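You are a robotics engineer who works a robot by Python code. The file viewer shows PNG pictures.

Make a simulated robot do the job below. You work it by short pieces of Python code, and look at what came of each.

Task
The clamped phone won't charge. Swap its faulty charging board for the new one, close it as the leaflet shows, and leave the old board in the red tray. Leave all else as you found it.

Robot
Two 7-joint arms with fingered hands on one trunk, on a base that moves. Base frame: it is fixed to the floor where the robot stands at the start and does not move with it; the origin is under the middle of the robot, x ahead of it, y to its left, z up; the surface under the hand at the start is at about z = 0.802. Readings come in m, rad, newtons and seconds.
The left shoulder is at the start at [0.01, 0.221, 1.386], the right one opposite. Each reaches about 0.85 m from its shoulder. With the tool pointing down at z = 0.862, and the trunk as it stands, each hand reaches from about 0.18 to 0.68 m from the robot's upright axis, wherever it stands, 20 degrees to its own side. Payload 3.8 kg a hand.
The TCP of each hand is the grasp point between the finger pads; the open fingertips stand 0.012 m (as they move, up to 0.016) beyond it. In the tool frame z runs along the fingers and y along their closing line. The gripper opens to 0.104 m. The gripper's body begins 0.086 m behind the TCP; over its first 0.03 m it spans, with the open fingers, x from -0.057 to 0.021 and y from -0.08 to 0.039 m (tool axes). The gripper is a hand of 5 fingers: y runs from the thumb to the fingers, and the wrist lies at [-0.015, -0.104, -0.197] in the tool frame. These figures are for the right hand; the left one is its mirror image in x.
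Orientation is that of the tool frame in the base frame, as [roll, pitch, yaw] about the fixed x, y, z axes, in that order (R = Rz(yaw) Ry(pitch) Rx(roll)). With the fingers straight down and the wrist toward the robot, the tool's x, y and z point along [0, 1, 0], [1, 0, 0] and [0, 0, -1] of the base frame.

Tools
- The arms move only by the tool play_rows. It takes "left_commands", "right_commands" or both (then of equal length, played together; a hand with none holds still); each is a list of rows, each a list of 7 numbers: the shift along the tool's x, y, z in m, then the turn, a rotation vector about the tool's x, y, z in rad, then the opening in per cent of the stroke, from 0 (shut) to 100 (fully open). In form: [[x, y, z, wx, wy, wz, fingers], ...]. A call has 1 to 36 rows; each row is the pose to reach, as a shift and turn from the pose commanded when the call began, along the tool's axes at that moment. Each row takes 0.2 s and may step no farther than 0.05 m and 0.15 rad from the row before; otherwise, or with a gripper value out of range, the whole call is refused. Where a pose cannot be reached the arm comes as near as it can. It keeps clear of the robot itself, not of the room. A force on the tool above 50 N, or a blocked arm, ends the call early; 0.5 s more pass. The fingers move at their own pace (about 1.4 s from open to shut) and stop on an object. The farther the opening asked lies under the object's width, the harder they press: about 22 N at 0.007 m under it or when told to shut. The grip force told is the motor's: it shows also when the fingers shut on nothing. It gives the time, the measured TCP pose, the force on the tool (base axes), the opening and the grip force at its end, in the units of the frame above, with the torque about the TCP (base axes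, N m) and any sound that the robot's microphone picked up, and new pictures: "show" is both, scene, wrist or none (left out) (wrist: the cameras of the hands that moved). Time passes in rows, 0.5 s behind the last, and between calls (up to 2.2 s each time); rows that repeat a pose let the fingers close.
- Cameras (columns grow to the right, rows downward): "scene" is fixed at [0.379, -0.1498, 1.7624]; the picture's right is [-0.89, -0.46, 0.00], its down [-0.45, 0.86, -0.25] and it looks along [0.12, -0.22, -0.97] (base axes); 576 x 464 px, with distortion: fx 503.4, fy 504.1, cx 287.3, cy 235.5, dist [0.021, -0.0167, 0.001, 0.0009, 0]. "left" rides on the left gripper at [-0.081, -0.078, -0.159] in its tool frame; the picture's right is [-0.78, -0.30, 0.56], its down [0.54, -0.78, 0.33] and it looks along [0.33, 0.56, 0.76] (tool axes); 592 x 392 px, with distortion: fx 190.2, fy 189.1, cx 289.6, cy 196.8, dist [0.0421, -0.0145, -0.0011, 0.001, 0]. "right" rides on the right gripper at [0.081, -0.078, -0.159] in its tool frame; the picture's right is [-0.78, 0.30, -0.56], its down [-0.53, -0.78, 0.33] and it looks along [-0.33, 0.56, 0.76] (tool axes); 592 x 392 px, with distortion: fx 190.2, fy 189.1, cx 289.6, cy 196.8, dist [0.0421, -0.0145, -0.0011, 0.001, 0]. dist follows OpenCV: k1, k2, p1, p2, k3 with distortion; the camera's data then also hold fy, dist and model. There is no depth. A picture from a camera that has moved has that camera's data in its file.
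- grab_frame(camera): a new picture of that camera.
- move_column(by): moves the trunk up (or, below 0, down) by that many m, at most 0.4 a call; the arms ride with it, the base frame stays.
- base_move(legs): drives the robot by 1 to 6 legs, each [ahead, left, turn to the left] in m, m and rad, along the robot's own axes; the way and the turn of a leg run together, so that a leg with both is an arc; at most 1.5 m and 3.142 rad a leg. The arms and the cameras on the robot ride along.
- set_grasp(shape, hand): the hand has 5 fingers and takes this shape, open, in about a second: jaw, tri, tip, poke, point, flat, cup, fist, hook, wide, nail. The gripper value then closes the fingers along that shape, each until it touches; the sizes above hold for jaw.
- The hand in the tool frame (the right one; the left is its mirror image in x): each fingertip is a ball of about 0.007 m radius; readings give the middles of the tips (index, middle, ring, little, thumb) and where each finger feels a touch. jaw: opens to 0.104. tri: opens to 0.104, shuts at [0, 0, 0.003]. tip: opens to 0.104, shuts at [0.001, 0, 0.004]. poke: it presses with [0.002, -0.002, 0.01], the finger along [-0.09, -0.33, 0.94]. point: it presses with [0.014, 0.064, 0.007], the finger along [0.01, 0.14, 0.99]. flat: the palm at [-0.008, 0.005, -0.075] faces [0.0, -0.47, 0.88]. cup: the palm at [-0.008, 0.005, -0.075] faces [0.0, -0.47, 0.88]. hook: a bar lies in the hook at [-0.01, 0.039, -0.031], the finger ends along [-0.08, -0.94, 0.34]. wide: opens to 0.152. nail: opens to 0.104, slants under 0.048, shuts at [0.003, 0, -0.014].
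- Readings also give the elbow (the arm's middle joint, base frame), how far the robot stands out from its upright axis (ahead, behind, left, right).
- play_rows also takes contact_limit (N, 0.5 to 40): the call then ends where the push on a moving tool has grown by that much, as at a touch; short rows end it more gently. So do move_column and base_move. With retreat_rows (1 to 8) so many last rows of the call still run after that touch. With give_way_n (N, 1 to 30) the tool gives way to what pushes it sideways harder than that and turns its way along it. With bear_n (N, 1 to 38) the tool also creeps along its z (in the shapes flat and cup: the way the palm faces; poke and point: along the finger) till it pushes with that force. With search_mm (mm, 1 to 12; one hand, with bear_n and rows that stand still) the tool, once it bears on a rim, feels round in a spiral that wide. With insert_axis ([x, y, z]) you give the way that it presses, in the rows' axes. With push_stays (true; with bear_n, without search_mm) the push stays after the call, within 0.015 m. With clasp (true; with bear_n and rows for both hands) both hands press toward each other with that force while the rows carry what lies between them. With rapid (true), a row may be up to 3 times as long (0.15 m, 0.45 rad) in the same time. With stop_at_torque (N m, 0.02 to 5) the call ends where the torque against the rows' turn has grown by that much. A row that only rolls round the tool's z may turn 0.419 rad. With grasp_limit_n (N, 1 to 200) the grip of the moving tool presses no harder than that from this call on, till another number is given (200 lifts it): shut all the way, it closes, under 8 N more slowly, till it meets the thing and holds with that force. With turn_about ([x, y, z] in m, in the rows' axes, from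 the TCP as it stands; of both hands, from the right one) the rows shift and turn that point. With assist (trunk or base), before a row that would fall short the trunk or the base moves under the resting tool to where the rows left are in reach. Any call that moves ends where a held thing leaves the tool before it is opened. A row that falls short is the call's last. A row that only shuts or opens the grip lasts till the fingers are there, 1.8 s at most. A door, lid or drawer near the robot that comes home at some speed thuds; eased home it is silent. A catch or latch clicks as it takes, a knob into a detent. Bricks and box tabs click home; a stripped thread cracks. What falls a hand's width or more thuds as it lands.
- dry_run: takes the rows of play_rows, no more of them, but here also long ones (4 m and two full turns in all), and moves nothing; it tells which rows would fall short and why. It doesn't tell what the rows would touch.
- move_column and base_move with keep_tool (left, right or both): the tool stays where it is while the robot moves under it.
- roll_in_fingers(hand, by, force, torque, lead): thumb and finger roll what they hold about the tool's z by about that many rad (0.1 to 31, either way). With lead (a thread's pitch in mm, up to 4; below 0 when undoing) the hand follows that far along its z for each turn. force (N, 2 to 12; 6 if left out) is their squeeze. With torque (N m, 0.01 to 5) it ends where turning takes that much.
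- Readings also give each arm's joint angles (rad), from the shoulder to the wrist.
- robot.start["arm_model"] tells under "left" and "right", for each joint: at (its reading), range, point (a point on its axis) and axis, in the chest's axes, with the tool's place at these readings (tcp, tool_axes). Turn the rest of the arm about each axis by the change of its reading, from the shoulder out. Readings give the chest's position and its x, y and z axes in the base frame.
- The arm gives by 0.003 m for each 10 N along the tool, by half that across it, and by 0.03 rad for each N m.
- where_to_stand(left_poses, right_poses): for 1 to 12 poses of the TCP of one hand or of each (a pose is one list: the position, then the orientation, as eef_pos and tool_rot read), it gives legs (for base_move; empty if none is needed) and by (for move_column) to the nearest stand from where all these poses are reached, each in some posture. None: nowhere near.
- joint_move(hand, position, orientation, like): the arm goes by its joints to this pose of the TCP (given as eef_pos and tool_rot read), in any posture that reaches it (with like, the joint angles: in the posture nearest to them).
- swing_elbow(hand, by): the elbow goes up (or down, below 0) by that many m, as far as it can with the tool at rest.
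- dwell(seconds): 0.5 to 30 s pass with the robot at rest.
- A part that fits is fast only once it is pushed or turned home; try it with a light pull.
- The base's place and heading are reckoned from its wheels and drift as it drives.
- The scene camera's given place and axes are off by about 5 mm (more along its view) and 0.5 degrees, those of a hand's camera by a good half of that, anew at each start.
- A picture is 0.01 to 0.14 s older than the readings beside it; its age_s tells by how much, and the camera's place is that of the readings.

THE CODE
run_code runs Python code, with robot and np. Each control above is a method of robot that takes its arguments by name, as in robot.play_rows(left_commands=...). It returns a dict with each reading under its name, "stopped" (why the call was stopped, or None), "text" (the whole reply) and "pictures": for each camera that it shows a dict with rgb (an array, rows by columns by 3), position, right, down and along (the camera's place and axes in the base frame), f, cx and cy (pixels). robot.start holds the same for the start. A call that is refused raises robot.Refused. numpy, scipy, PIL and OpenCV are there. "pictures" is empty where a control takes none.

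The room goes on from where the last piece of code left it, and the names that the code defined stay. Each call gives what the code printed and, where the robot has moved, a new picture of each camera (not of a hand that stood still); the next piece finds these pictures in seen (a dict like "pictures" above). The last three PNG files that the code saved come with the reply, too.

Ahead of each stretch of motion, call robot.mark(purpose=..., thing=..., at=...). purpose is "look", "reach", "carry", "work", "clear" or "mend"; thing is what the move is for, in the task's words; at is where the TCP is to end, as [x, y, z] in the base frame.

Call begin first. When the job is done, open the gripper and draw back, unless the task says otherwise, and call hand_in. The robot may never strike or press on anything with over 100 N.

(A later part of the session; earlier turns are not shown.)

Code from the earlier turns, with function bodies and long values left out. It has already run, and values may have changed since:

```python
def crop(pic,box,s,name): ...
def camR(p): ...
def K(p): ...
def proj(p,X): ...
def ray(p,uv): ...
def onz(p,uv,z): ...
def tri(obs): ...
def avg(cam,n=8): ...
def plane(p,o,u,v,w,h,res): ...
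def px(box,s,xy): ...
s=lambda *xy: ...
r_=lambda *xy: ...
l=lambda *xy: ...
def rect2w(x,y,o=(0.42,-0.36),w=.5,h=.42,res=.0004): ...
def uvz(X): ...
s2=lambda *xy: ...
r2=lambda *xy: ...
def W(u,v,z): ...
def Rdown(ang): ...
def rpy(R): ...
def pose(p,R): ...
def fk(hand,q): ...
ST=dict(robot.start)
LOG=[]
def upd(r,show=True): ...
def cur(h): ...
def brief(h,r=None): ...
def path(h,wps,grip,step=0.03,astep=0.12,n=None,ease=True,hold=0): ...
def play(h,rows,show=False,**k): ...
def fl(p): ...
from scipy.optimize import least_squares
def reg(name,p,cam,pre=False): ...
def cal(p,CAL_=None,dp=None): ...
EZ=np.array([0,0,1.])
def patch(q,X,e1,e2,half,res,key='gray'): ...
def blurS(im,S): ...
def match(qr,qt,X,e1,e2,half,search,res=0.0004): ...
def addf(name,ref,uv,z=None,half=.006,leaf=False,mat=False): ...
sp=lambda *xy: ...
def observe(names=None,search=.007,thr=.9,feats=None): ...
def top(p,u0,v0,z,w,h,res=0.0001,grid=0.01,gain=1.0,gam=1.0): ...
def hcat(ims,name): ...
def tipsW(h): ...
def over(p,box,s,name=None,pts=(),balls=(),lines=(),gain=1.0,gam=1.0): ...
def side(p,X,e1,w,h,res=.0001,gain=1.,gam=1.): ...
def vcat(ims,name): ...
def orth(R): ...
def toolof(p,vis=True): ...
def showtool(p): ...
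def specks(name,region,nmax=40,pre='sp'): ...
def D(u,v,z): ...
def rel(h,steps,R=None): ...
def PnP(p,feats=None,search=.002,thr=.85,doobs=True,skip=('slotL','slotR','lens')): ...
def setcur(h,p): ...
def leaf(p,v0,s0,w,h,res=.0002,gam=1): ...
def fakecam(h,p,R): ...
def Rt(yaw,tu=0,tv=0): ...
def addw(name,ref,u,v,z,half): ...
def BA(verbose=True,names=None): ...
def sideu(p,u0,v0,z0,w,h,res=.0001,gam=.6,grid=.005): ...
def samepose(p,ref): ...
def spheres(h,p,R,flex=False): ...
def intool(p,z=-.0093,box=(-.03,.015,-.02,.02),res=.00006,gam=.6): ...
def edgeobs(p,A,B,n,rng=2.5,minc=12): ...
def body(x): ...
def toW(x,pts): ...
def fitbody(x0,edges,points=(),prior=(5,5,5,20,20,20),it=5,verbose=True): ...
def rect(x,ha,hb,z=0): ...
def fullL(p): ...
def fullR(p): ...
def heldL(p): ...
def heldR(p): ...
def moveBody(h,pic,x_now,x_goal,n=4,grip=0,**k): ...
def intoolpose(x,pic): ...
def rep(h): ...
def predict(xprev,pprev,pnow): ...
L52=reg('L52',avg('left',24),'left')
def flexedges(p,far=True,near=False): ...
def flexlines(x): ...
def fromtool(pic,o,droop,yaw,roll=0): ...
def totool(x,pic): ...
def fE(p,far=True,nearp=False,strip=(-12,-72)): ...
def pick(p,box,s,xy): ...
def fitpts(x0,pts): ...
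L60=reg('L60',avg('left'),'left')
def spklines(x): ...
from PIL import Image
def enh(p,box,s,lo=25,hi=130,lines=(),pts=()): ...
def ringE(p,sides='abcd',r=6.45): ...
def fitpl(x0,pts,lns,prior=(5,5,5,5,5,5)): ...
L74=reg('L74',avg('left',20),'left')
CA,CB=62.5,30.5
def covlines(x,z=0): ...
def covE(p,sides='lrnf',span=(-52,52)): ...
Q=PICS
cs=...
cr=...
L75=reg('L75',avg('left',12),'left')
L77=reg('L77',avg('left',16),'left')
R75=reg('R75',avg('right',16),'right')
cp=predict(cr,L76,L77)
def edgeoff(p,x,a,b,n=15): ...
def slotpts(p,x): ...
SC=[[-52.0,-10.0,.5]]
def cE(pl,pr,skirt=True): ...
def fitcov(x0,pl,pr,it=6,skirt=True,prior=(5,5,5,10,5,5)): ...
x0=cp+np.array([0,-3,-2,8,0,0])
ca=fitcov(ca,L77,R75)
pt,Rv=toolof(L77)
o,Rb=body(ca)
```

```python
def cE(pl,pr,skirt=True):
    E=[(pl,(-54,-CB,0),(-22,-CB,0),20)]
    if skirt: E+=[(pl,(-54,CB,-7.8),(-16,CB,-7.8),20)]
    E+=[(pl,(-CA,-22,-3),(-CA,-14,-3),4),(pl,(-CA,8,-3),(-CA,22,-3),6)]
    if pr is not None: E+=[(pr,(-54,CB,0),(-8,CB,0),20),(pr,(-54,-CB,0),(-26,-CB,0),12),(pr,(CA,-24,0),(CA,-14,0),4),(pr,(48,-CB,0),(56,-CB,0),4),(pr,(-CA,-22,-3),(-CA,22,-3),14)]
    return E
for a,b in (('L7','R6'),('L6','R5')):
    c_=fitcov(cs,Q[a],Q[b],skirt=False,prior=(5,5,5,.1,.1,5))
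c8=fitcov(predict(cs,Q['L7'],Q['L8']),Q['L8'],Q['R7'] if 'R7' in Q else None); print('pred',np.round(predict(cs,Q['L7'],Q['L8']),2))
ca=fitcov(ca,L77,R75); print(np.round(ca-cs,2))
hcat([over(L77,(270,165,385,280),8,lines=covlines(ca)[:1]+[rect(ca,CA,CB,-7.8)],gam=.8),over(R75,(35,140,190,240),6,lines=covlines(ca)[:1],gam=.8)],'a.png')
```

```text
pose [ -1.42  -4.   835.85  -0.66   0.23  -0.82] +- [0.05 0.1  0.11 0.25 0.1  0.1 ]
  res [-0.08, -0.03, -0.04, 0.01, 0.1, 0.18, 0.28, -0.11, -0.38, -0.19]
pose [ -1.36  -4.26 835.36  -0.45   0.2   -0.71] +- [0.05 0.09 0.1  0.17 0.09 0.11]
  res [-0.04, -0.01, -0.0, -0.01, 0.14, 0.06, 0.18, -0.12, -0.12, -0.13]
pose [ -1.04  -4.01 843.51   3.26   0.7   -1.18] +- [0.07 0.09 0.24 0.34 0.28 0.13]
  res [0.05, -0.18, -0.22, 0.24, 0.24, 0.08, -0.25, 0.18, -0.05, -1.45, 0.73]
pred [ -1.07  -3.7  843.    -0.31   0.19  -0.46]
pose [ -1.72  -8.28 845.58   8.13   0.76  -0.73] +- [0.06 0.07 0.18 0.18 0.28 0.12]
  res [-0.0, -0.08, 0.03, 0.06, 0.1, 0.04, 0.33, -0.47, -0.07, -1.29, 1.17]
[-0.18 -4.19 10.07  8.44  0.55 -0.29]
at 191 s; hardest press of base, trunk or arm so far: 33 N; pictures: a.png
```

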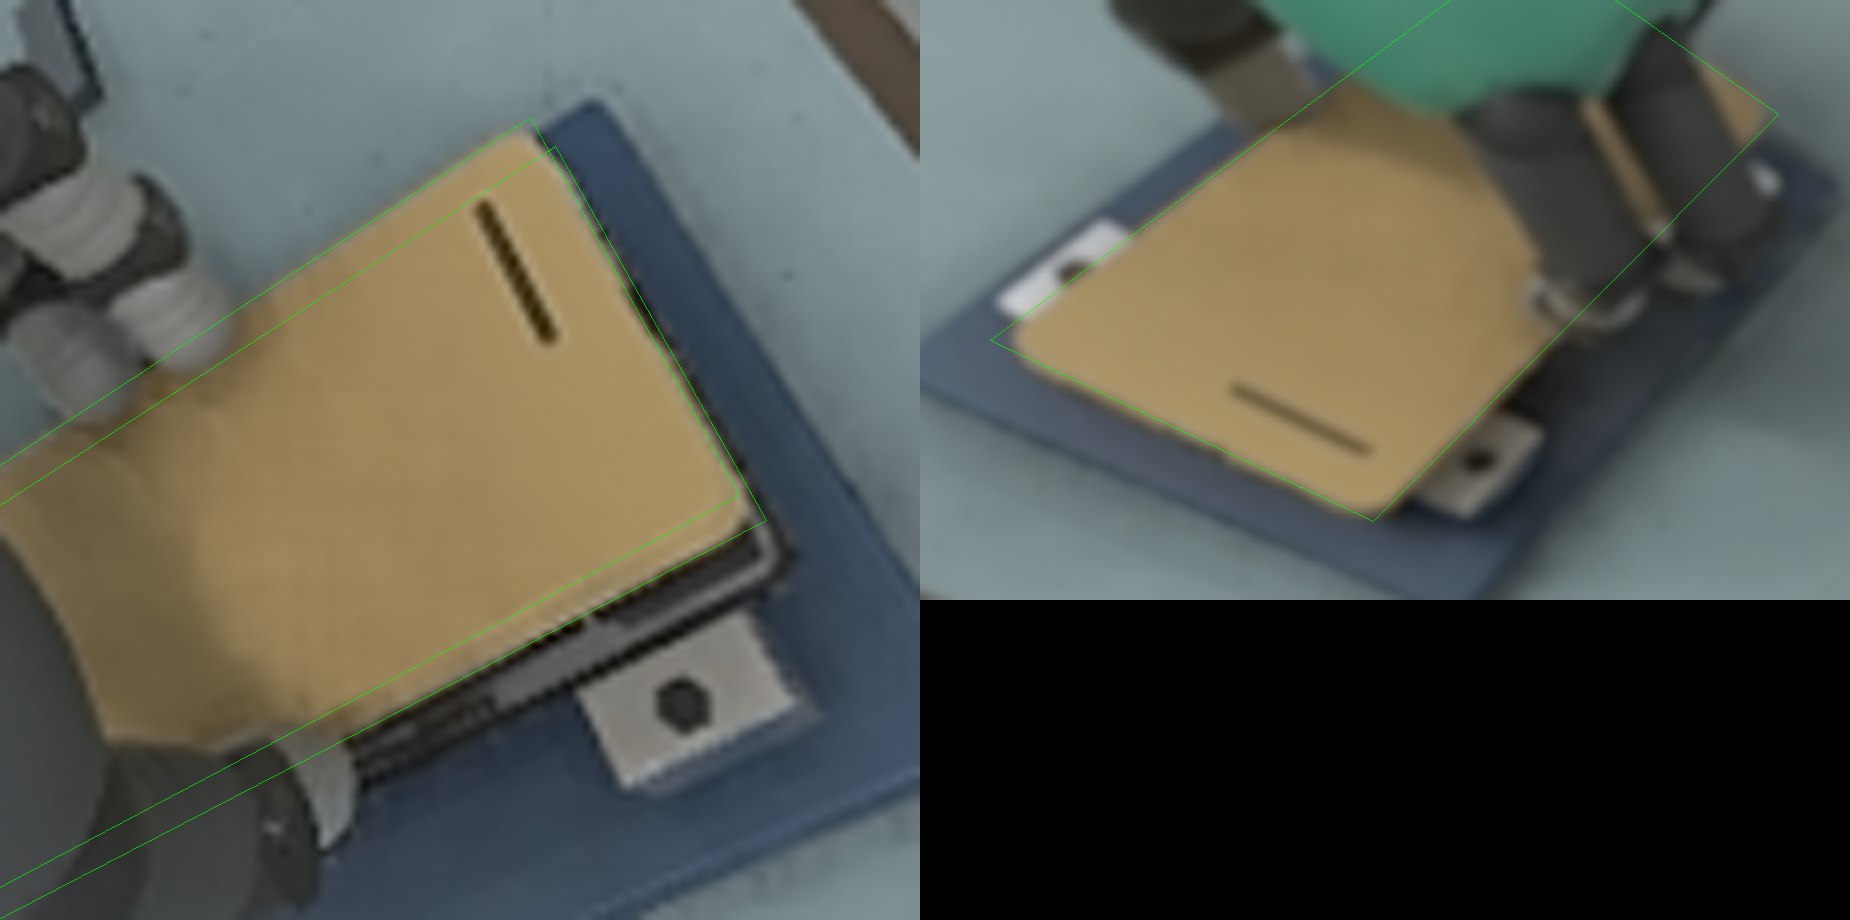

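```python
cs2=np.array([-1.4,-4.1,835.6,-.4,.2,-.65])
obs=[]
for p,x in ((Q['L7'],cs2),(Q['L6'],cs2),(Q['L5'],cs2),(L75,cr),(L60,cr),(L74,cr)):
    a=np.array([-54,29.8,-7.8]); b=np.array([-18,29.8,-7.8]); A,B=toW(x,[a,b]); o=edgeobs(p,A,B,20,rng=2.5); obs.append((p,x,[(a+(b-a)*t,e,m) for t,e,m in o]))
def rs(y): return [np.mean([((proj(cal(p),toW(x,[[P_[0],y[0],y[1]]]))[0]-e)*m).sum() for P_,e,m in o]) for p,x,o in obs]
s_=least_squares(rs,[30,-7.8]); print(s_.x,np.round(s_.fun,2)); SKY,SKZ=s_.x
def cE(pl,pr,skirt=True):
    E=[(pl,(-54,-CB,0),(-22,-CB,0),20)]
    if skirt: E+=[(pl,(-54,SKY,SKZ),(-16,SKY,SKZ),20)]
    E+=[(pl,(-CA,-22,-3),(-CA,-14,-3),4),(pl,(-CA,8,-3),(-CA,22,-3),6)]
    if pr is not None: E+=[(pr,(-54,CB,0),(-8,CB,0),20),(pr,(-54,-CB,0),(-26,-CB,0),12),(pr,(CA,-24,0),(CA,-14,0),4),(pr,(48,-CB,0),(56,-CB,0),4),(pr,(-CA,-22,-3),(-CA,22,-3),14)]
    return E
c7=fitcov(cs,Q['L7'],Q['R6']); c6=fitcov(cs,Q['L6'],Q['R5'])
c8=fitcov(predict(cs,Q['L7'],Q['L8']),Q['L8'],Q['R7']); print(np.round(uvz(toolof(Q['R7'])[0])[0]*1e3))
ca=fitcov(ca,L77,R75); print(np.round(ca-cs2,2))
```

```text
[28.7376 -9.0019] [ 0.14  0.12 -0.39  0.08 -0.06  0.03]
pose [ -1.39  -3.77 835.52  -1.16   0.61  -0.6 ] +- [0.05 0.1  0.17 0.23 0.24 0.12]
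  res [-0.03, -0.07, 0.08, -0.11, 0.09, -0.03, 0.09, 0.12, -0.1, -0.5, -0.32]
pose [ -1.35  -4.04 835.12  -0.99   0.4   -0.52] +- [0.05 0.1  0.17 0.22 0.24 0.11]
  res [-0.01, 0.04, 0.07, -0.08, 0.04, -0.01, 0.04, -0.03, -0.13, -0.1, -0.27]
pose [ -0.92  -3.35 842.23   0.28   1.07  -1.17] +- [0.05 0.1  0.21 0.27 0.31 0.12]
  res [-0.14, 0.31, -0.11, 0.04, 0.76, -0.49, -0.37, -0.28, -0.05, 0.28, -0.39]
[ -17. -203.  998.]
pose [ -1.63  -7.71 844.46   5.8    1.31  -0.74] +- [0.05 0.07 0.2  0.2  0.29 0.1 ]
  res [-0.06, 0.07, 0.11, 0.01, 0.19, -0.44, 0.38, -0.67, -0.07, -0.09, 0.12]
[-0.23 -3.61  8.86  6.2   1.11 -0.09]
at 191 s; hardest press of base, trunk or arm so far: 33 N; pictures: none, as the robot has not moved
```

```python
cseat=(c6+c7)/2; print(np.round(cseat,2))
goal=cseat+np.array([0,0,8.8,-.3,0,0])
robot.mark(purpose='carry',thing='back cover',at=fl(W(-.0015,.0,.843)))
r=moveBody('left',L77,ca,goal,n=4,grip=25); rep('left')
L78=reg('L78',avg('left',16),'left'); PnP(L78,search=.003)
R76=reg('R76',avg('right',16),'right'); PnP(R76,search=.003)
cp=predict(ca,L77,L78); print(np.round(cp,2))
cb=fitcov(cp,L78,R76); print(np.round(cb-cseat,2))
hcat([over(L78,(270,165,385,280),8,lines=covlines(cb)[:1],gam=.8),over(R76,(35,140,190,240),6,lines=covlines(cb)[:1],gam=.8)],'a.png')
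```

```text
[ -1.37  -3.91 835.32  -1.07   0.5   -0.56]
left uvz [-0.0011 -0.0006  0.852 ] yaw -90.37 z-axis(u,v) 0.0122 -0.1422 F [-0.6, 0.6, -0.8] w 0.0478 gf 14.0 elbow [-0.117   0.4384  1.0323] stop None
 tips [[-8.9, 29.9, 4.1], [0.5, -33.1, 2.7]] touch [[-0.0125, 0.0315, 0.0108], [0.0047, 0.0325, 0.0124], [-0.0001, -0.0281, 0.0024]] gf 14.0 mean F None []
L78 59 feats, med px 0.14 [ 0.49 -0.79 -0.6   1.01  0.57 -1.89]
L78 raw [ -1.8976   0.9402 853.4224] yaw -90.15 z(u,v) 0.0135 -0.1440
L78 vis [ -1.4654   0.3536 852.6723] yaw -90.25 z(u,v) 0.0123 -0.1434
R76 58 feats, med px 0.23 [-1.08 -0.58  1.21  1.45 -1.09  0.25]
R76 raw [ -23.8698 -184.6521  987.1202] yaw -0.03 z(u,v) 0.0076 0.0047
R76 vis [ -24.5402 -185.3158  988.2247] yaw -0.02 z(u,v) 0.0080 0.0064
[ -1.36  -3.2  845.16  -1.22   0.31  -0.32]
pose [ -1.37  -3.18 845.45  -0.05   0.9   -0.48] +- [0.05 0.09 0.2  0.2  0.28 0.11]
  res [-0.08, 0.22, 0.04, 0.16, 0.68, -0.85, -0.5, -0.46, -0.12, 0.08, 0.0]
[ 0.    0.73 10.13  1.03  0.4   0.08]
at 192 s; hardest press of base, trunk or arm so far: 33 N; pictures: scene, left, a.png
```

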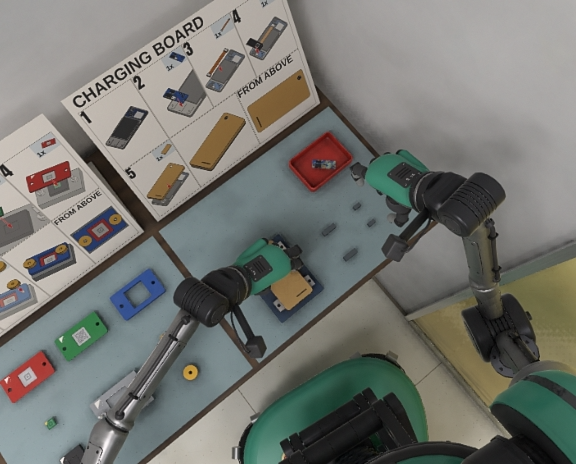

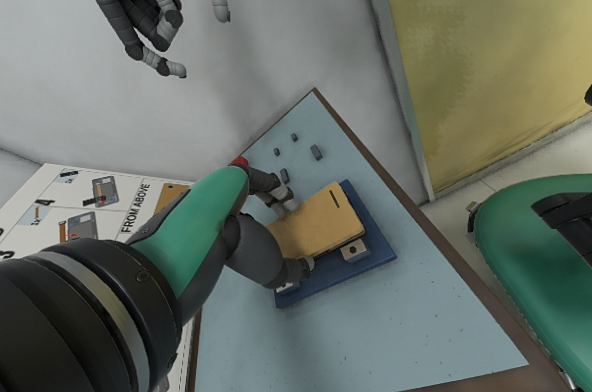

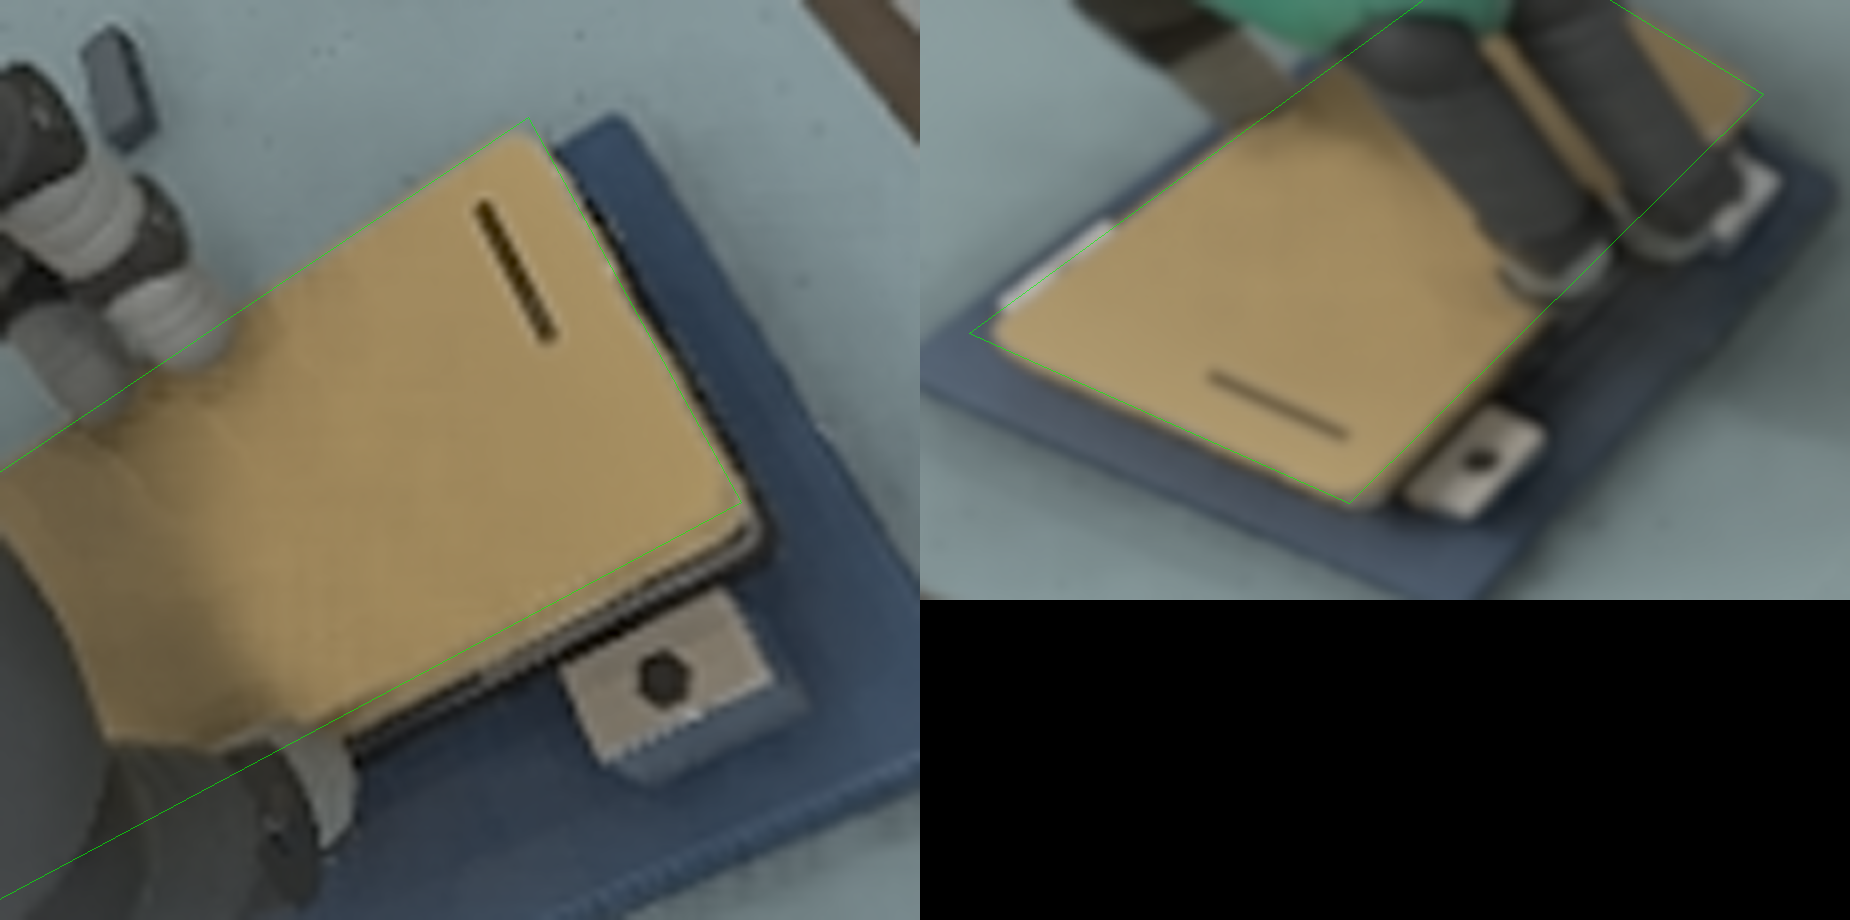

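```python
cm=(cb+cp)/2; cm[5]=cb[5]
goal=cseat+np.array([0,0,2.8,0,0,0])
p,R=toolof(L78); o0,Rb0=body(cm); setcur('left',L78)
wp=[]
for dz in (8.6,2.8):
    o1,Rb1=body(cseat+np.array([0,0,dz,0,0,0])); dR=Rb1@Rb0.T; wp.append((o1+dR@(p-o0),dR@R))
rows=path('left',wp[:1],25,n=1,ease=False)+[list(np.array(path('left',wp[:1],25,n=1,ease=False)[0])*(1-t)+np.array(path('left',wp[1:],25,n=1,ease=False)[0])*t) for t in (.25,.5,.75,1)]
rows=[[float(x) for x in r_] for r_ in rows]
r=play('left',rows,contact_limit=3); rep('left')
L79=reg('L79',avg('left',16),'left'); PnP(L79,search=.003)
R77=reg('R77',avg('right',16),'right'); PnP(R77,search=.003)
cp=predict(cm,L78,L79); print(np.round(cp-cseat,2))
cc=fitcov(cp,L79,R77); print(np.round(cc-cseat,2))
hcat([over(L79,(270,165,385,280),8,lines=covlines(cc)[:1],gam=.8),over(R77,(35,140,190,240),6,lines=covlines(cc)[:1],gam=.8)],'a.png')
```

```text
left uvz [-0.0023  0.0016  0.845 ] yaw -90.32 z-axis(u,v) 0.0123 -0.1550 F [-1.2, 0.1, -0.4] w 0.0479 gf 13.6 elbow [-0.1187  0.4379  1.0302] stop None
 tips [[-7.3, 30.2, 3.4], [-0.9, -33.3, 3.2]] touch [[-0.0115, 0.0309, 0.011], [0.0051, 0.0309, 0.0123], [-0.0002, -0.028, 0.0032]] gf 13.6 mean F None []
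L79 53 feats, med px 0.19 [ 1.44  0.12 -0.4   0.69  1.05  0.6 ]
L79 raw [ -3.1976  -0.8263 846.0578] yaw -90.33 z(u,v) 0.0135 -0.1558
L79 vis [ -2.0406  -0.0592 845.5341] yaw -90.28 z(u,v) 0.0124 -0.1556
R77 62 feats, med px 0.16 [-1.11 -0.91  1.33  1.41 -0.78  0.82]
R77 raw [ -23.8    -184.8191  987.0073] yaw -0.03 z(u,v) 0.0075 0.0048
R77 vis [ -24.3677 -185.7763  988.2234] yaw 0.01 z(u,v) 0.0077 0.0064
[-0.57  0.21  2.89 -0.26  0.09  0.04]
pose [ -2.07  -3.34 838.3   -2.13   0.08   1.03] +- [0.05 0.1  0.15 0.21 0.22 0.13]
  res [-0.08, 0.25, -0.02, 0.07, 0.19, -0.43, -0.12, -0.84, -0.07, 0.5, -0.06]
[-0.7   0.56  2.97 -1.05 -0.42  1.59]
at 194 s; hardest press of base, trunk or arm so far: 33 N; pictures: scene, left, a.png
```

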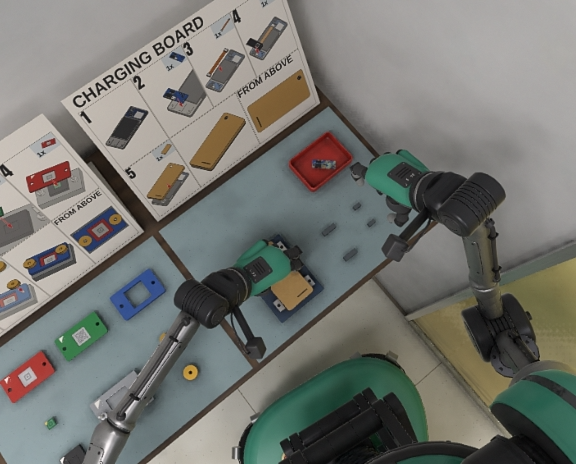

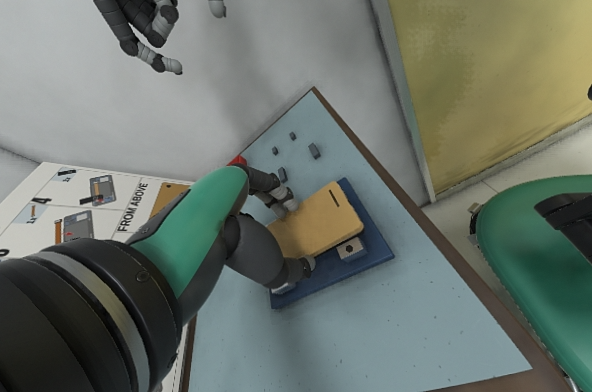

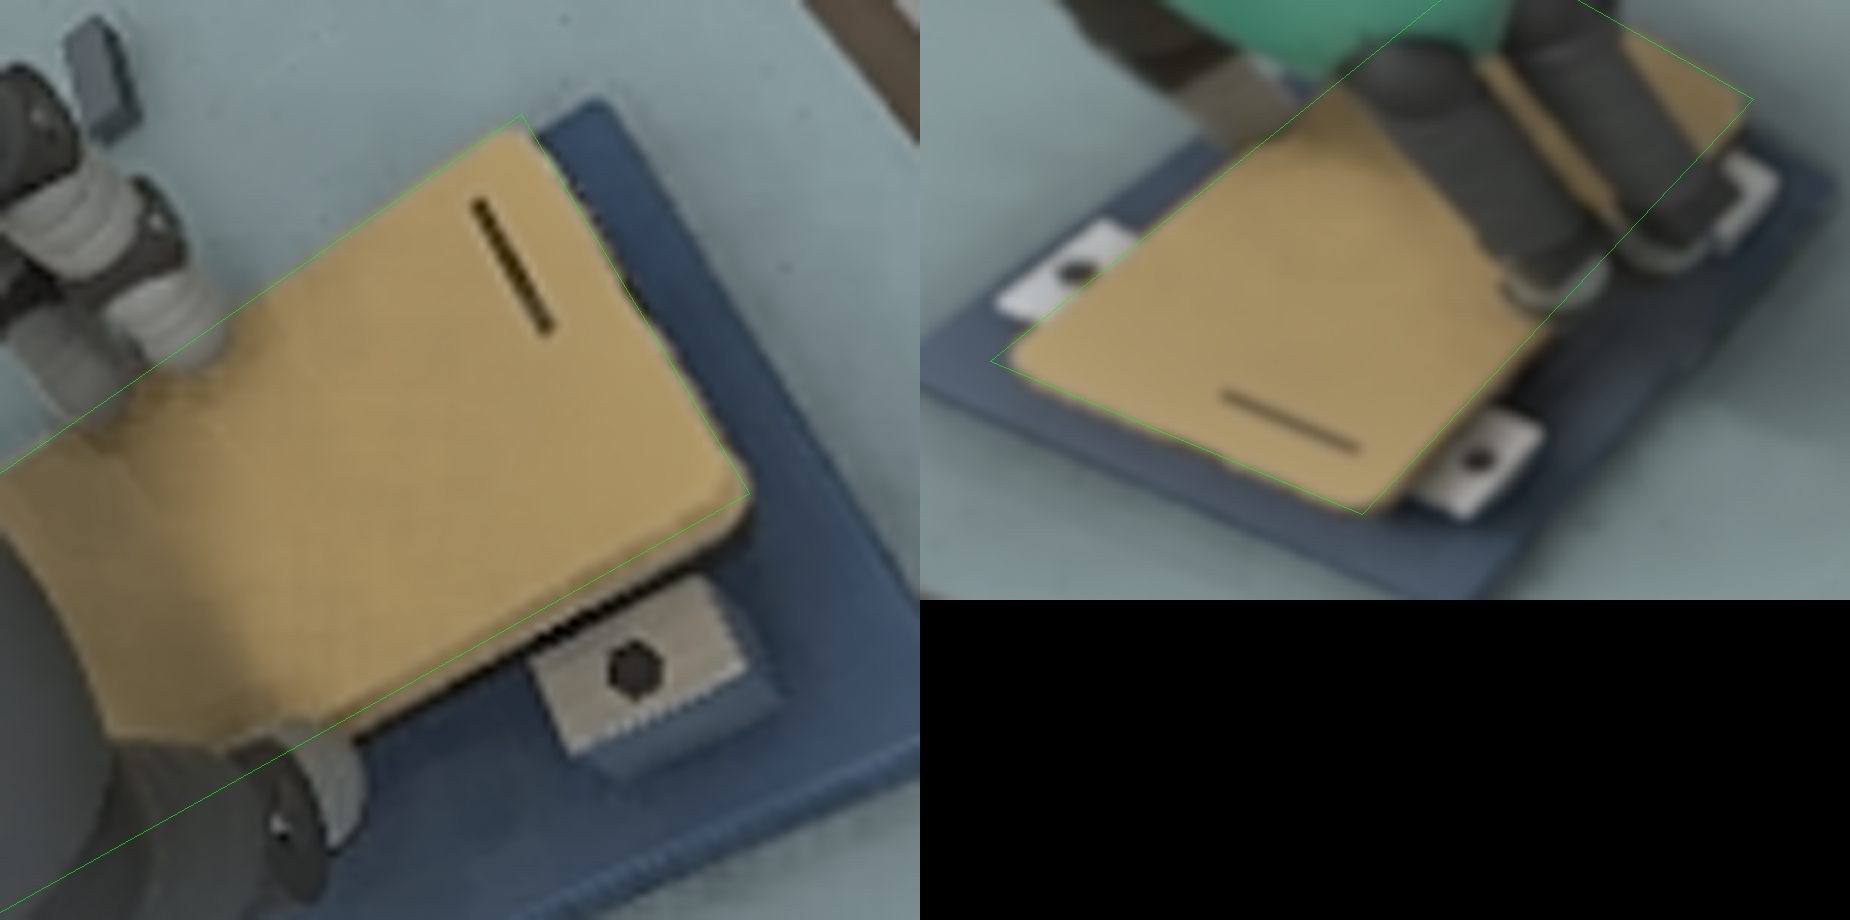

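```python
goal=cseat+np.array([0,0,1.6,0,0,0]); cm=cc.copy(); cm[3]=(cc[3]+cp[3])/2; cm[4]=(cc[4]+cp[4])/2
r=moveBody('left',L79,cm,goal,n=3,grip=25,contact_limit=3); rep('left')
L80=reg('L80',avg('left',16),'left'); PnP(L80,search=.003)
R78=reg('R78',avg('right',16),'right'); PnP(R78,search=.003)
cp=predict(cm,L79,L80); print(np.round(cp-cseat,2))
cd=fitcov(cp,L80,R78); print(np.round(cd-cseat,2))
hcat([over(L80,(270,165,385,280),8,lines=covlines(cd)[:1],gam=.8),over(R78,(35,140,190,240),6,lines=covlines(cd)[:1],gam=.8)],'a.png')
```

```text
left uvz [-0.0005 -0.      0.844 ] yaw -90.98 z-axis(u,v) 0.0075 -0.1502 F [0.1, -1.2, 0.4] w 0.0474 gf 13.9 elbow [-0.1147  0.4375  1.03  ] stop stopped in row 3 (left hand): the force on the tool changed by as much as was asked; the commanded pose now lies on the row's line, as far along as the tool got
 tips [[-7.8, 31.5, 3.7], [-0.1, -31.9, 3.5]] touch [[-0.0118, 0.031, 0.0111], [0.0075, 0.0323, 0.0124], [0.0002, -0.0269, 0.0041]] gf 13.9 mean F None []
L80 55 feats, med px 0.12 [ 0.38  0.44 -0.89 -0.01 -1.35  0.3 ]
L80 raw [ -2.2011  -0.866  845.3356] yaw -91.02 z(u,v) 0.0065 -0.1491
L80 vis [ -1.8179  -0.2063 844.4958] yaw -91.01 z(u,v) 0.0078 -0.1486
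R78 60 feats, med px 0.16 [-1.03 -0.75  1.3   1.44 -0.85  0.59]
R78 raw [ -23.9097 -185.0644  986.9958] yaw -0.04 z(u,v) 0.0075 0.0049
R78 vis [ -24.4759 -185.8506  988.1838] yaw -0.00 z(u,v) 0.0077 0.0066
[-0.54  0.47  1.91 -0.24 -0.02  0.84]
pose [ -1.42  -4.02 837.23  -1.03   0.65  -1.01] +- [0.05 0.09 0.15 0.18 0.2  0.12]
  res [-0.04, 0.06, 0.1, 0.1, 0.09, -0.22, -0.09, -0.22, -0.22, -0.13, 0.28]
[-0.04 -0.11  1.9   0.05  0.15 -0.45]
at 195 s; hardest press of base, trunk or arm so far: 33 N; pictures: scene, a.png
```

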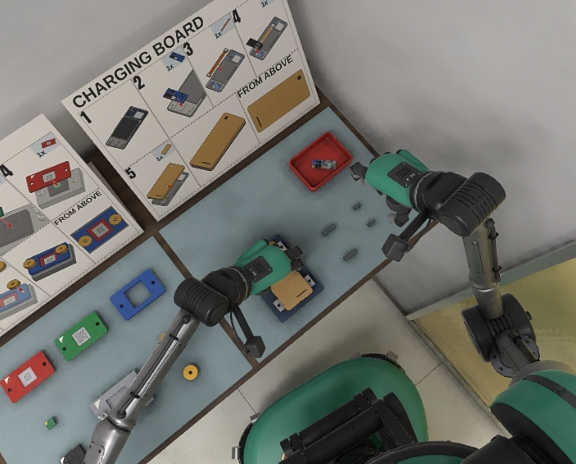

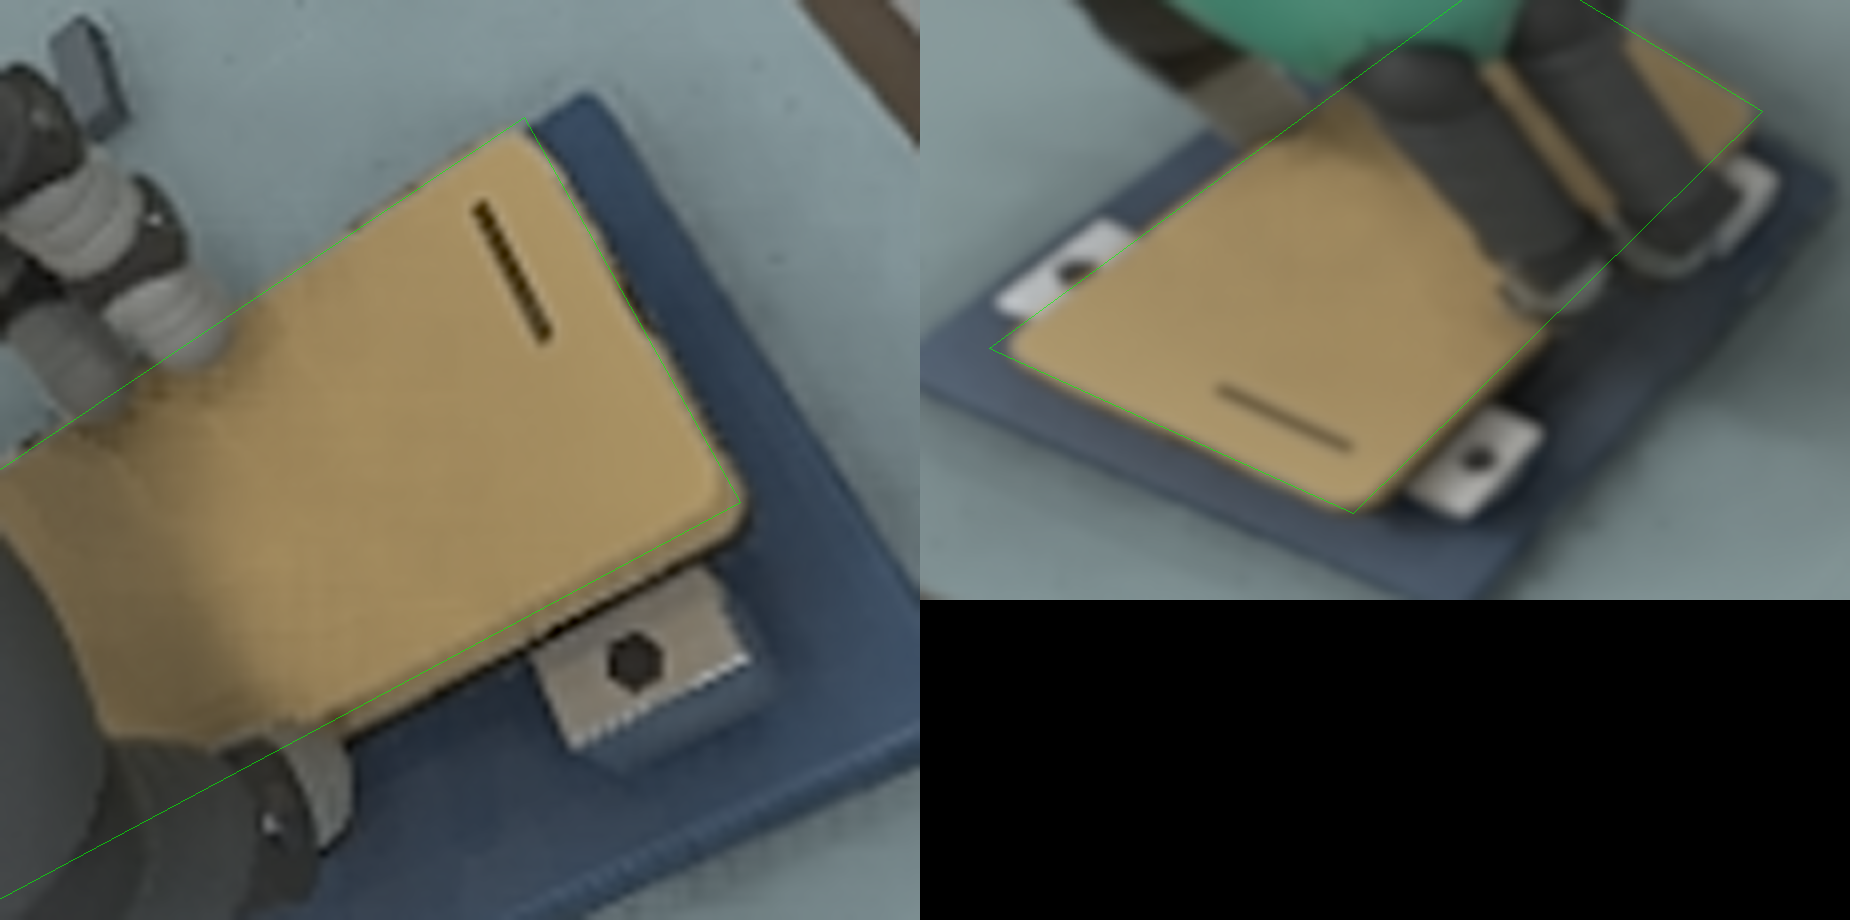

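```python
setcur('left',L80)
robot.mark(purpose='work',thing='back cover',at=fl(W(-.0018,-.0002,.8415)))
st=[(0,0,-.8-.8*i,25,.25) for i in range(11)]
r=play('left',rel('left',st),contact_limit=12); rep('left')
L81=reg('L81',avg('left',16),'left'); PnP(L81,search=.003)
R79=reg('R79',avg('right',16),'right'); PnP(R79,search=.003)
ce=fitcov(cseat,L81,R79); print(np.round(ce-cseat,2))
hcat([over(L81,(270,165,385,280),8,lines=covlines(cseat)[:1],gam=.8),over(R79,(35,140,190,240),6,lines=covlines(cseat)[:1],gam=.8)],'a.png')
```

```text
left uvz [-0.003  -0.0001  0.8418] yaw -91.12 z-axis(u,v) 0.0102 -0.1532 F [0.0, 1.2, 1.5] w 0.0474 gf 13.8 elbow [-0.1165  0.4337  1.0258] stop stopped in row 11 (left hand): the force on the tool changed by as much as was asked; the commanded pose now lies on the row's line, as far along as the tool got
 tips [[-7.7, 29.6, 3.7], [0.2, -33.3, 3.2]] touch [[-0.0122, 0.031, 0.0117], [0.0071, 0.0319, 0.0122], [-0.0001, -0.0282, 0.0041]] gf 13.8 mean F None ['heard: snap']
L81 55 feats, med px 0.12 [ 0.66 -0.02 -1.28 -0.99 -0.97 -0.23]
L81 raw [ -2.4537  -0.7582 842.7825] yaw -91.09 z(u,v) 0.0104 -0.1531
L81 vis [ -1.6744  -0.6065 841.6655] yaw -91.12 z(u,v) 0.0116 -0.1537
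R79 61 feats, med px 0.16 [-1.12 -0.63  1.3   1.33 -1.06  0.34]
R79 raw [ -24.1687 -184.8169  987.2567] yaw -0.04 z(u,v) 0.0080 0.0047
R79 vis [ -24.8531 -185.5527  988.4678] yaw -0.02 z(u,v) 0.0085 0.0063
pose [ -1.35  -4.19 835.11  -0.83   0.52  -1.36] +- [0.05 0.09 0.15 0.21 0.22 0.12]
  res [0.0, -0.15, 0.1, 0.13, -0.02, 0.05, -0.07, -0.41, -0.23, -0.6, 0.06]
[ 0.02 -0.28 -0.21  0.25  0.02 -0.81]
at 198 s; hardest press of base, trunk or arm so far: 33 N; pictures: scene, a.png
```

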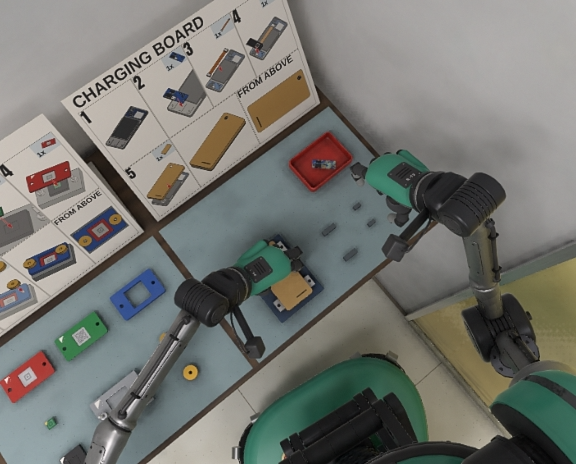

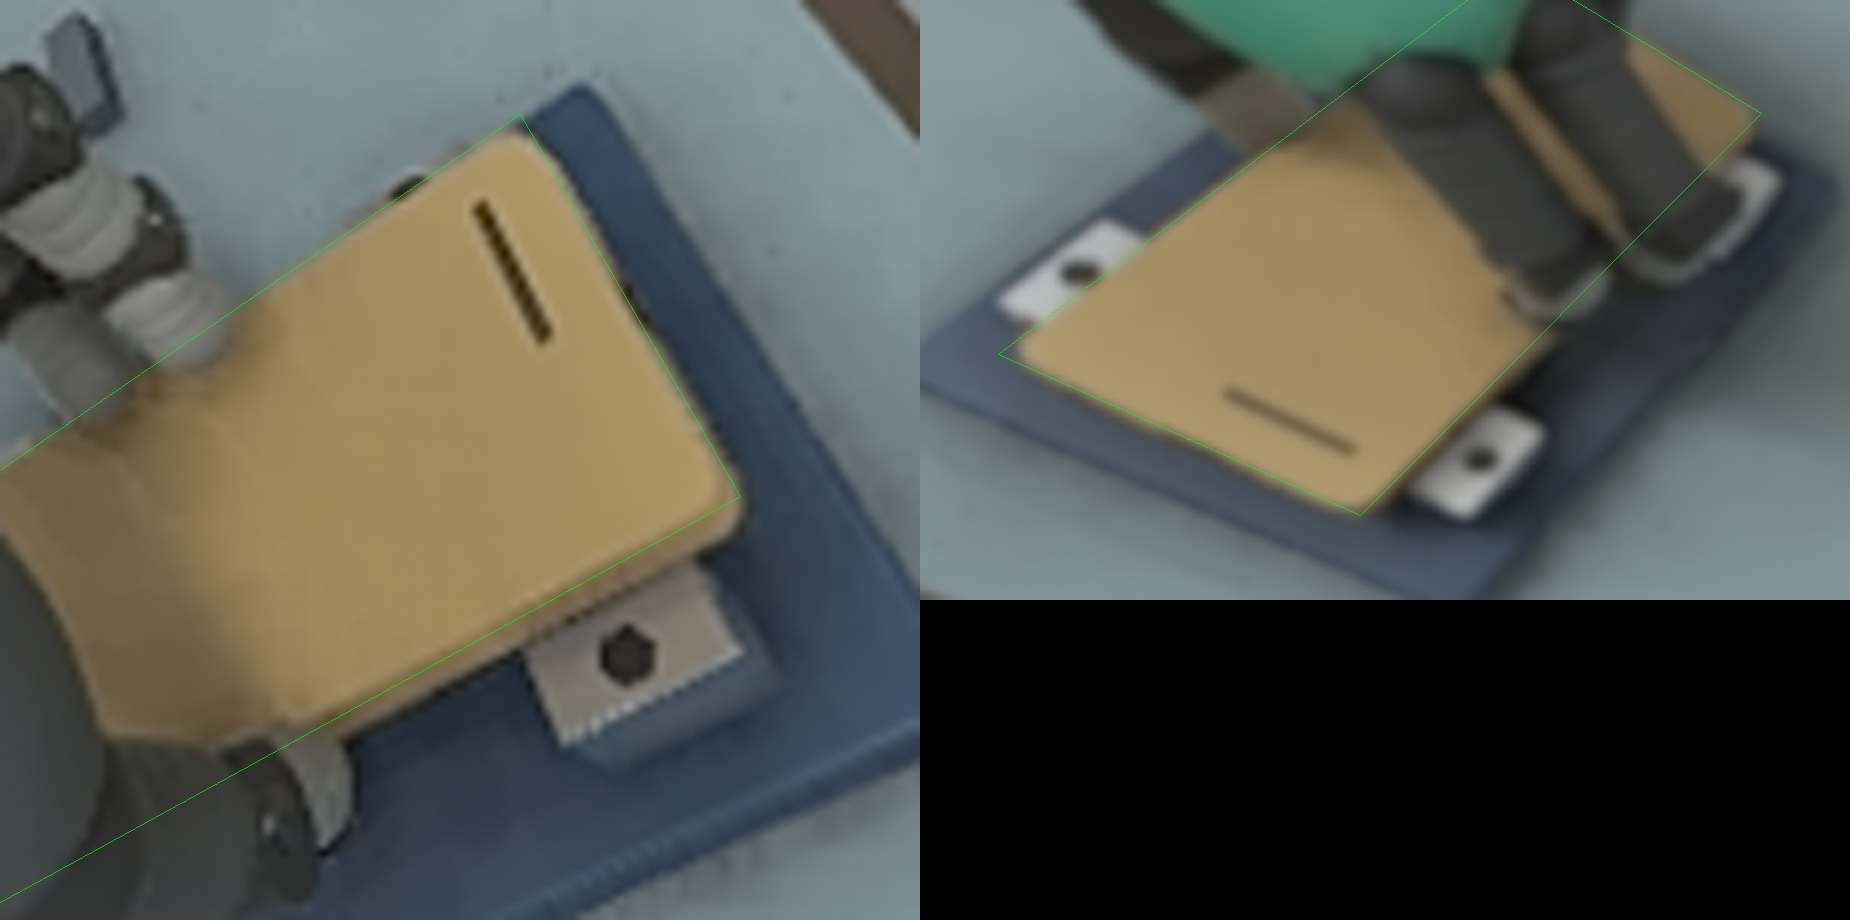

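```python
robot.mark(purpose='work',thing='back cover',at=fl(W(-.0017,-.0006,.8425)))
r=play('left',rel('left',[(0,0,.7,25),(0,0,1.3,25),(0,0,1.9,25),(0,0,1.9,25),(0,0,1.9,25)]),contact_limit=6); rep('left')
L82=reg('L82',avg('left',16),'left'); PnP(L82,search=.003)
R80=reg('R80',avg('right',16),'right'); PnP(R80,search=.003)
cf=fitcov(ce,L82,R80); print(np.round(cf-cseat,2))
```

```text
left uvz [-0.003   0.0002  0.8421] yaw -91.03 z-axis(u,v) 0.0065 -0.1442 F [-0.1, -2.4, -3.4] w 0.0474 gf 13.6 elbow [-0.1149  0.4312  1.029 ] stop None
 tips [[-8.4, 32.1, 4.6], [0.7, -32.4, 3.2]] touch [[-0.0118, 0.0321, 0.0113], [0.0072, 0.032, 0.012], [0.0001, -0.0276, 0.0047]] gf 13.6 mean F [-0.28, -1.04, -1.63] []
L82 60 feats, med px 0.15 [-0.4  -0.57  0.3  -0.91  0.1  -0.85]
L82 raw [ -1.6116   0.6184 841.5839] yaw -90.96 z(u,v) 0.0061 -0.1442
L82 vis [ -1.8032  -0.2644 842.0002] yaw -91.01 z(u,v) 0.0062 -0.1450
R80 61 feats, med px 0.14 [-0.85  0.05  1.06  0.76 -0.5   0.52]
R80 raw [ -23.4716 -185.7629  987.1823] yaw -0.02 z(u,v) 0.0071 0.0059
R80 vis [ -24.2099 -185.872   988.1811] yaw 0.01 z(u,v) 0.0072 0.0068
pose [ -1.28  -4.2  835.    -0.58   0.51  -1.27] +- [0.05 0.1  0.16 0.21 0.22 0.12]
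  res [-0.01, -0.06, 0.09, 0.07, 0.02, 0.05, -0.09, -0.39, -0.15, -0.39, -0.12]
[ 0.09 -0.3  -0.32  0.5   0.01 -0.71]
at 199 s; hardest press of base, trunk or arm so far: 33 N; pictures: scene
```

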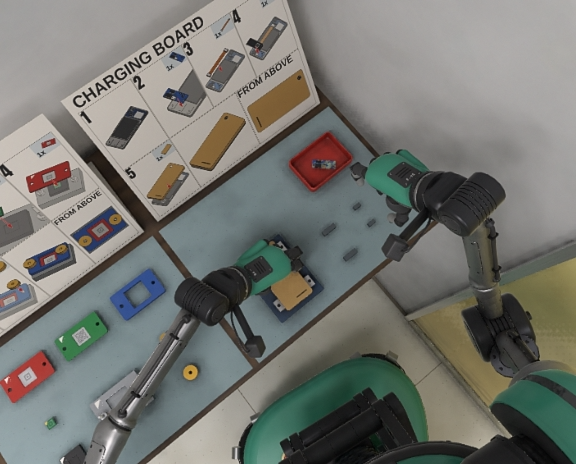

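```python
setcur('left',L82); END=(W(.0,.12,.965),Rt(-88,0,-3))
robot.mark(purpose='clear',thing='back cover',at=fl(END[0]))
r=play('left',rel('left',[(0,0,-.8,52),(0,0,-.8,62),(0,0,-.8,72),(0,0,-.8,74)])); rep('left')
L83=reg('L83',avg('left',8),'left'); PnP(L83,search=.003)
over(L83,(240,150,400,290),6,'a.png',lines=covlines(cseat)[:1],gam=.8); print(ST['left_grip_width'], LOG[-1].get('left_touch'))
```

```text
left uvz [-0.0016  0.0008  0.843 ] yaw -91.12 z-axis(u,v) 0.0042 -0.1462 F [0.5, 0.9, -0.3] w 0.0774 gf 0.1 elbow [-0.1149  0.4312  1.029 ] stop None
 tips [[-8.1, 45.0, 3.6], [-0.1, -46.7, 3.2]] touch [] gf 0.1 mean F [0.13, -0.11, 0.0] []
L83 59 feats, med px 0.16 [-0.07 -0.37  0.15  0.61 -0.09  0.15]
L83 raw [ -1.9833   0.0883 843.121 ] yaw -91.05 z(u,v) 0.0050 -0.1481
L83 vis [ -1.9111  -0.1791 843.1978] yaw -91.04 z(u,v) 0.0049 -0.1475
0.0774 None
at 201 s; hardest press of base, trunk or arm so far: 33 N; pictures: scene, left, a.png
```

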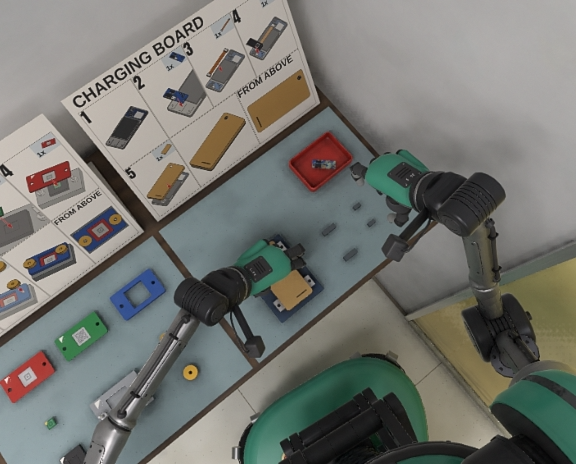

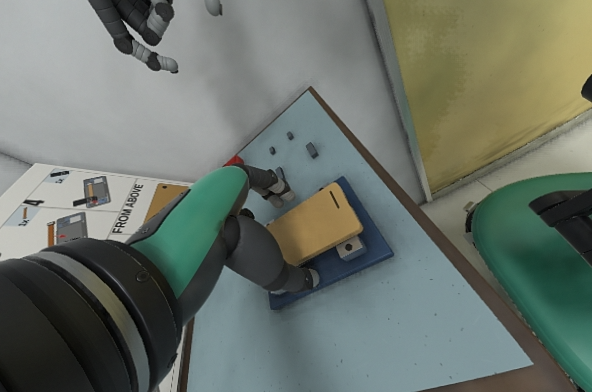

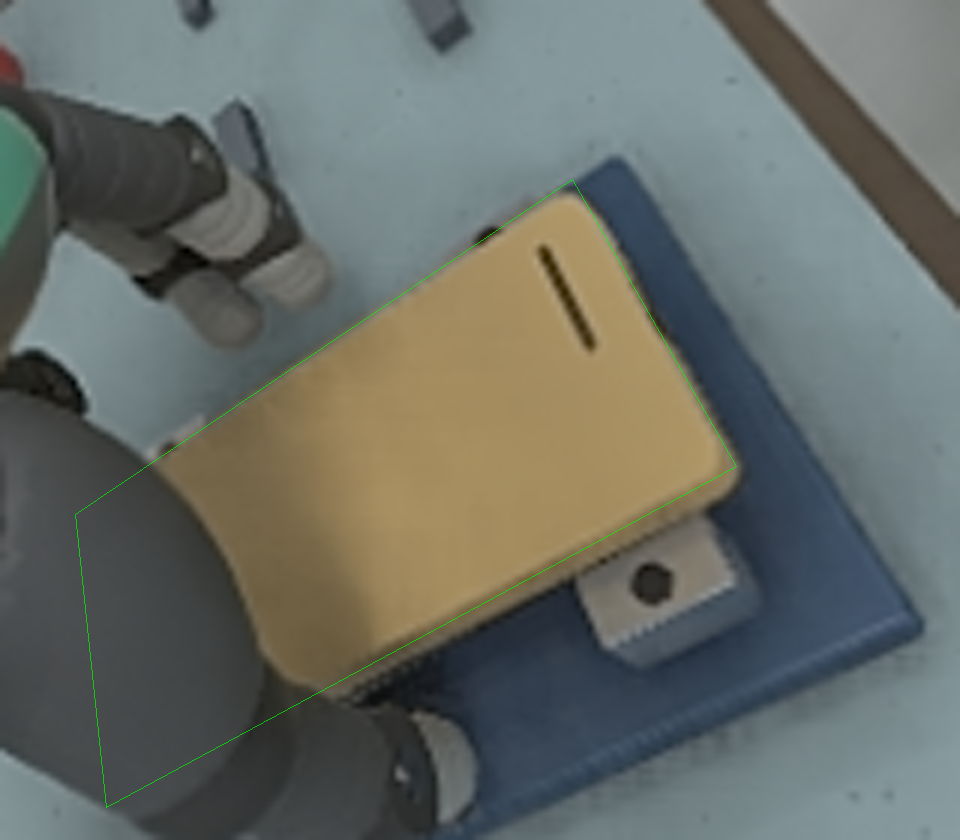

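```python
setcur('left',L83); p0,R0=cur('left')
r=play('left',path('left',[(p0+EZ*.03,R0),(W(-.001,.04,.92),Rt(-90,0,-6)),END],(74,100,.15,.9),step=.032)); rep('left')
L84=reg('L84',avg('left',16),'left'); PnP(L84,search=.003)
R81=reg('R81',avg('right',16),'right'); PnP(R81,search=.003)
S8=avg('scene',8)
cg=fitbody(cseat,covE(R81),prior=(3,3,.3,.3,.3,3)); c0=fitbody(cseat,covE(Q['R1']),prior=(3,3,.3,.3,.3,3))
hcat([top(p,-.002,-.004,.836,.09,.15,res=.0002,grid=.01,gam=.8) for p in (Q['R1'],R81,Q['L2'],L84)],'a.png')
s0=Q['S0']['rgb']
hcat([Image.fromarray(np.asarray(s0).astype(np.uint8)).resize((864,696)),Image.fromarray(np.asarray(S8['rgb']).astype(np.uint8)).resize((864,696))],'b.png')
over(R81,(20,100,330,340),4,'c.png',gam=.8); brief('right')
```

```text
left uvz [-0.0007  0.1205  0.9661] yaw -87.98 z-axis(u,v) 0.0059 -0.0524 F [-0.3, -1.0, -0.6] w 0.0971 gf 0.1 elbow [-0.1428  0.5189  1.0954] stop None
 tips [[-8.7, 58.4, 3.1], [0.1, -59.7, 0.9]] touch [] gf 0.1 mean F None []
L84 54 feats, med px 0.16 [ 1.1  -0.67 -0.19  0.85 -1.47  0.07]
L84 raw [ -1.7392 118.917  966.0308] yaw -87.97 z(u,v) 0.0023 -0.0546
L84 vis [ -0.2932 118.958  965.8088] yaw -87.97 z(u,v) 0.0033 -0.0532
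R81 64 feats, med px 0.17 [-0.96  0.05  0.89  0.71 -0.68  0.38]
R81 raw [ -23.717  -185.4102  987.4371] yaw -0.02 z(u,v) 0.0074 0.0055
R81 vis [ -24.5292 -185.5707  988.278 ] yaw -0.00 z(u,v) 0.0077 0.0065
pose [ -1.59  -4.08 835.45  -0.44   0.23  -0.88] +- [0.11 0.14 0.3  0.41 0.25 0.15]
  res [0.05, -0.03, 0.0, -0.01]
pose [ -1.57  -4.07 835.42  -0.29   0.25  -0.26] +- [0.1  0.14 0.29 0.35 0.25 0.15]
  res [0.13, 0.02, -0.01, -0.01]
right uvz [-0.0252 -0.1852  0.9889] yaw -0.02 z-axis(u,v) 0.0076 0.0050 F [0.5, -0.1, 0.2] w 0.062 gf 0.0 elbow [-0.3111 -0.2243  0.9099] stop None
at 212 s; hardest press of base, trunk or arm so far: 33 N; pictures: scene, left, a.png, b.png, c.png
```

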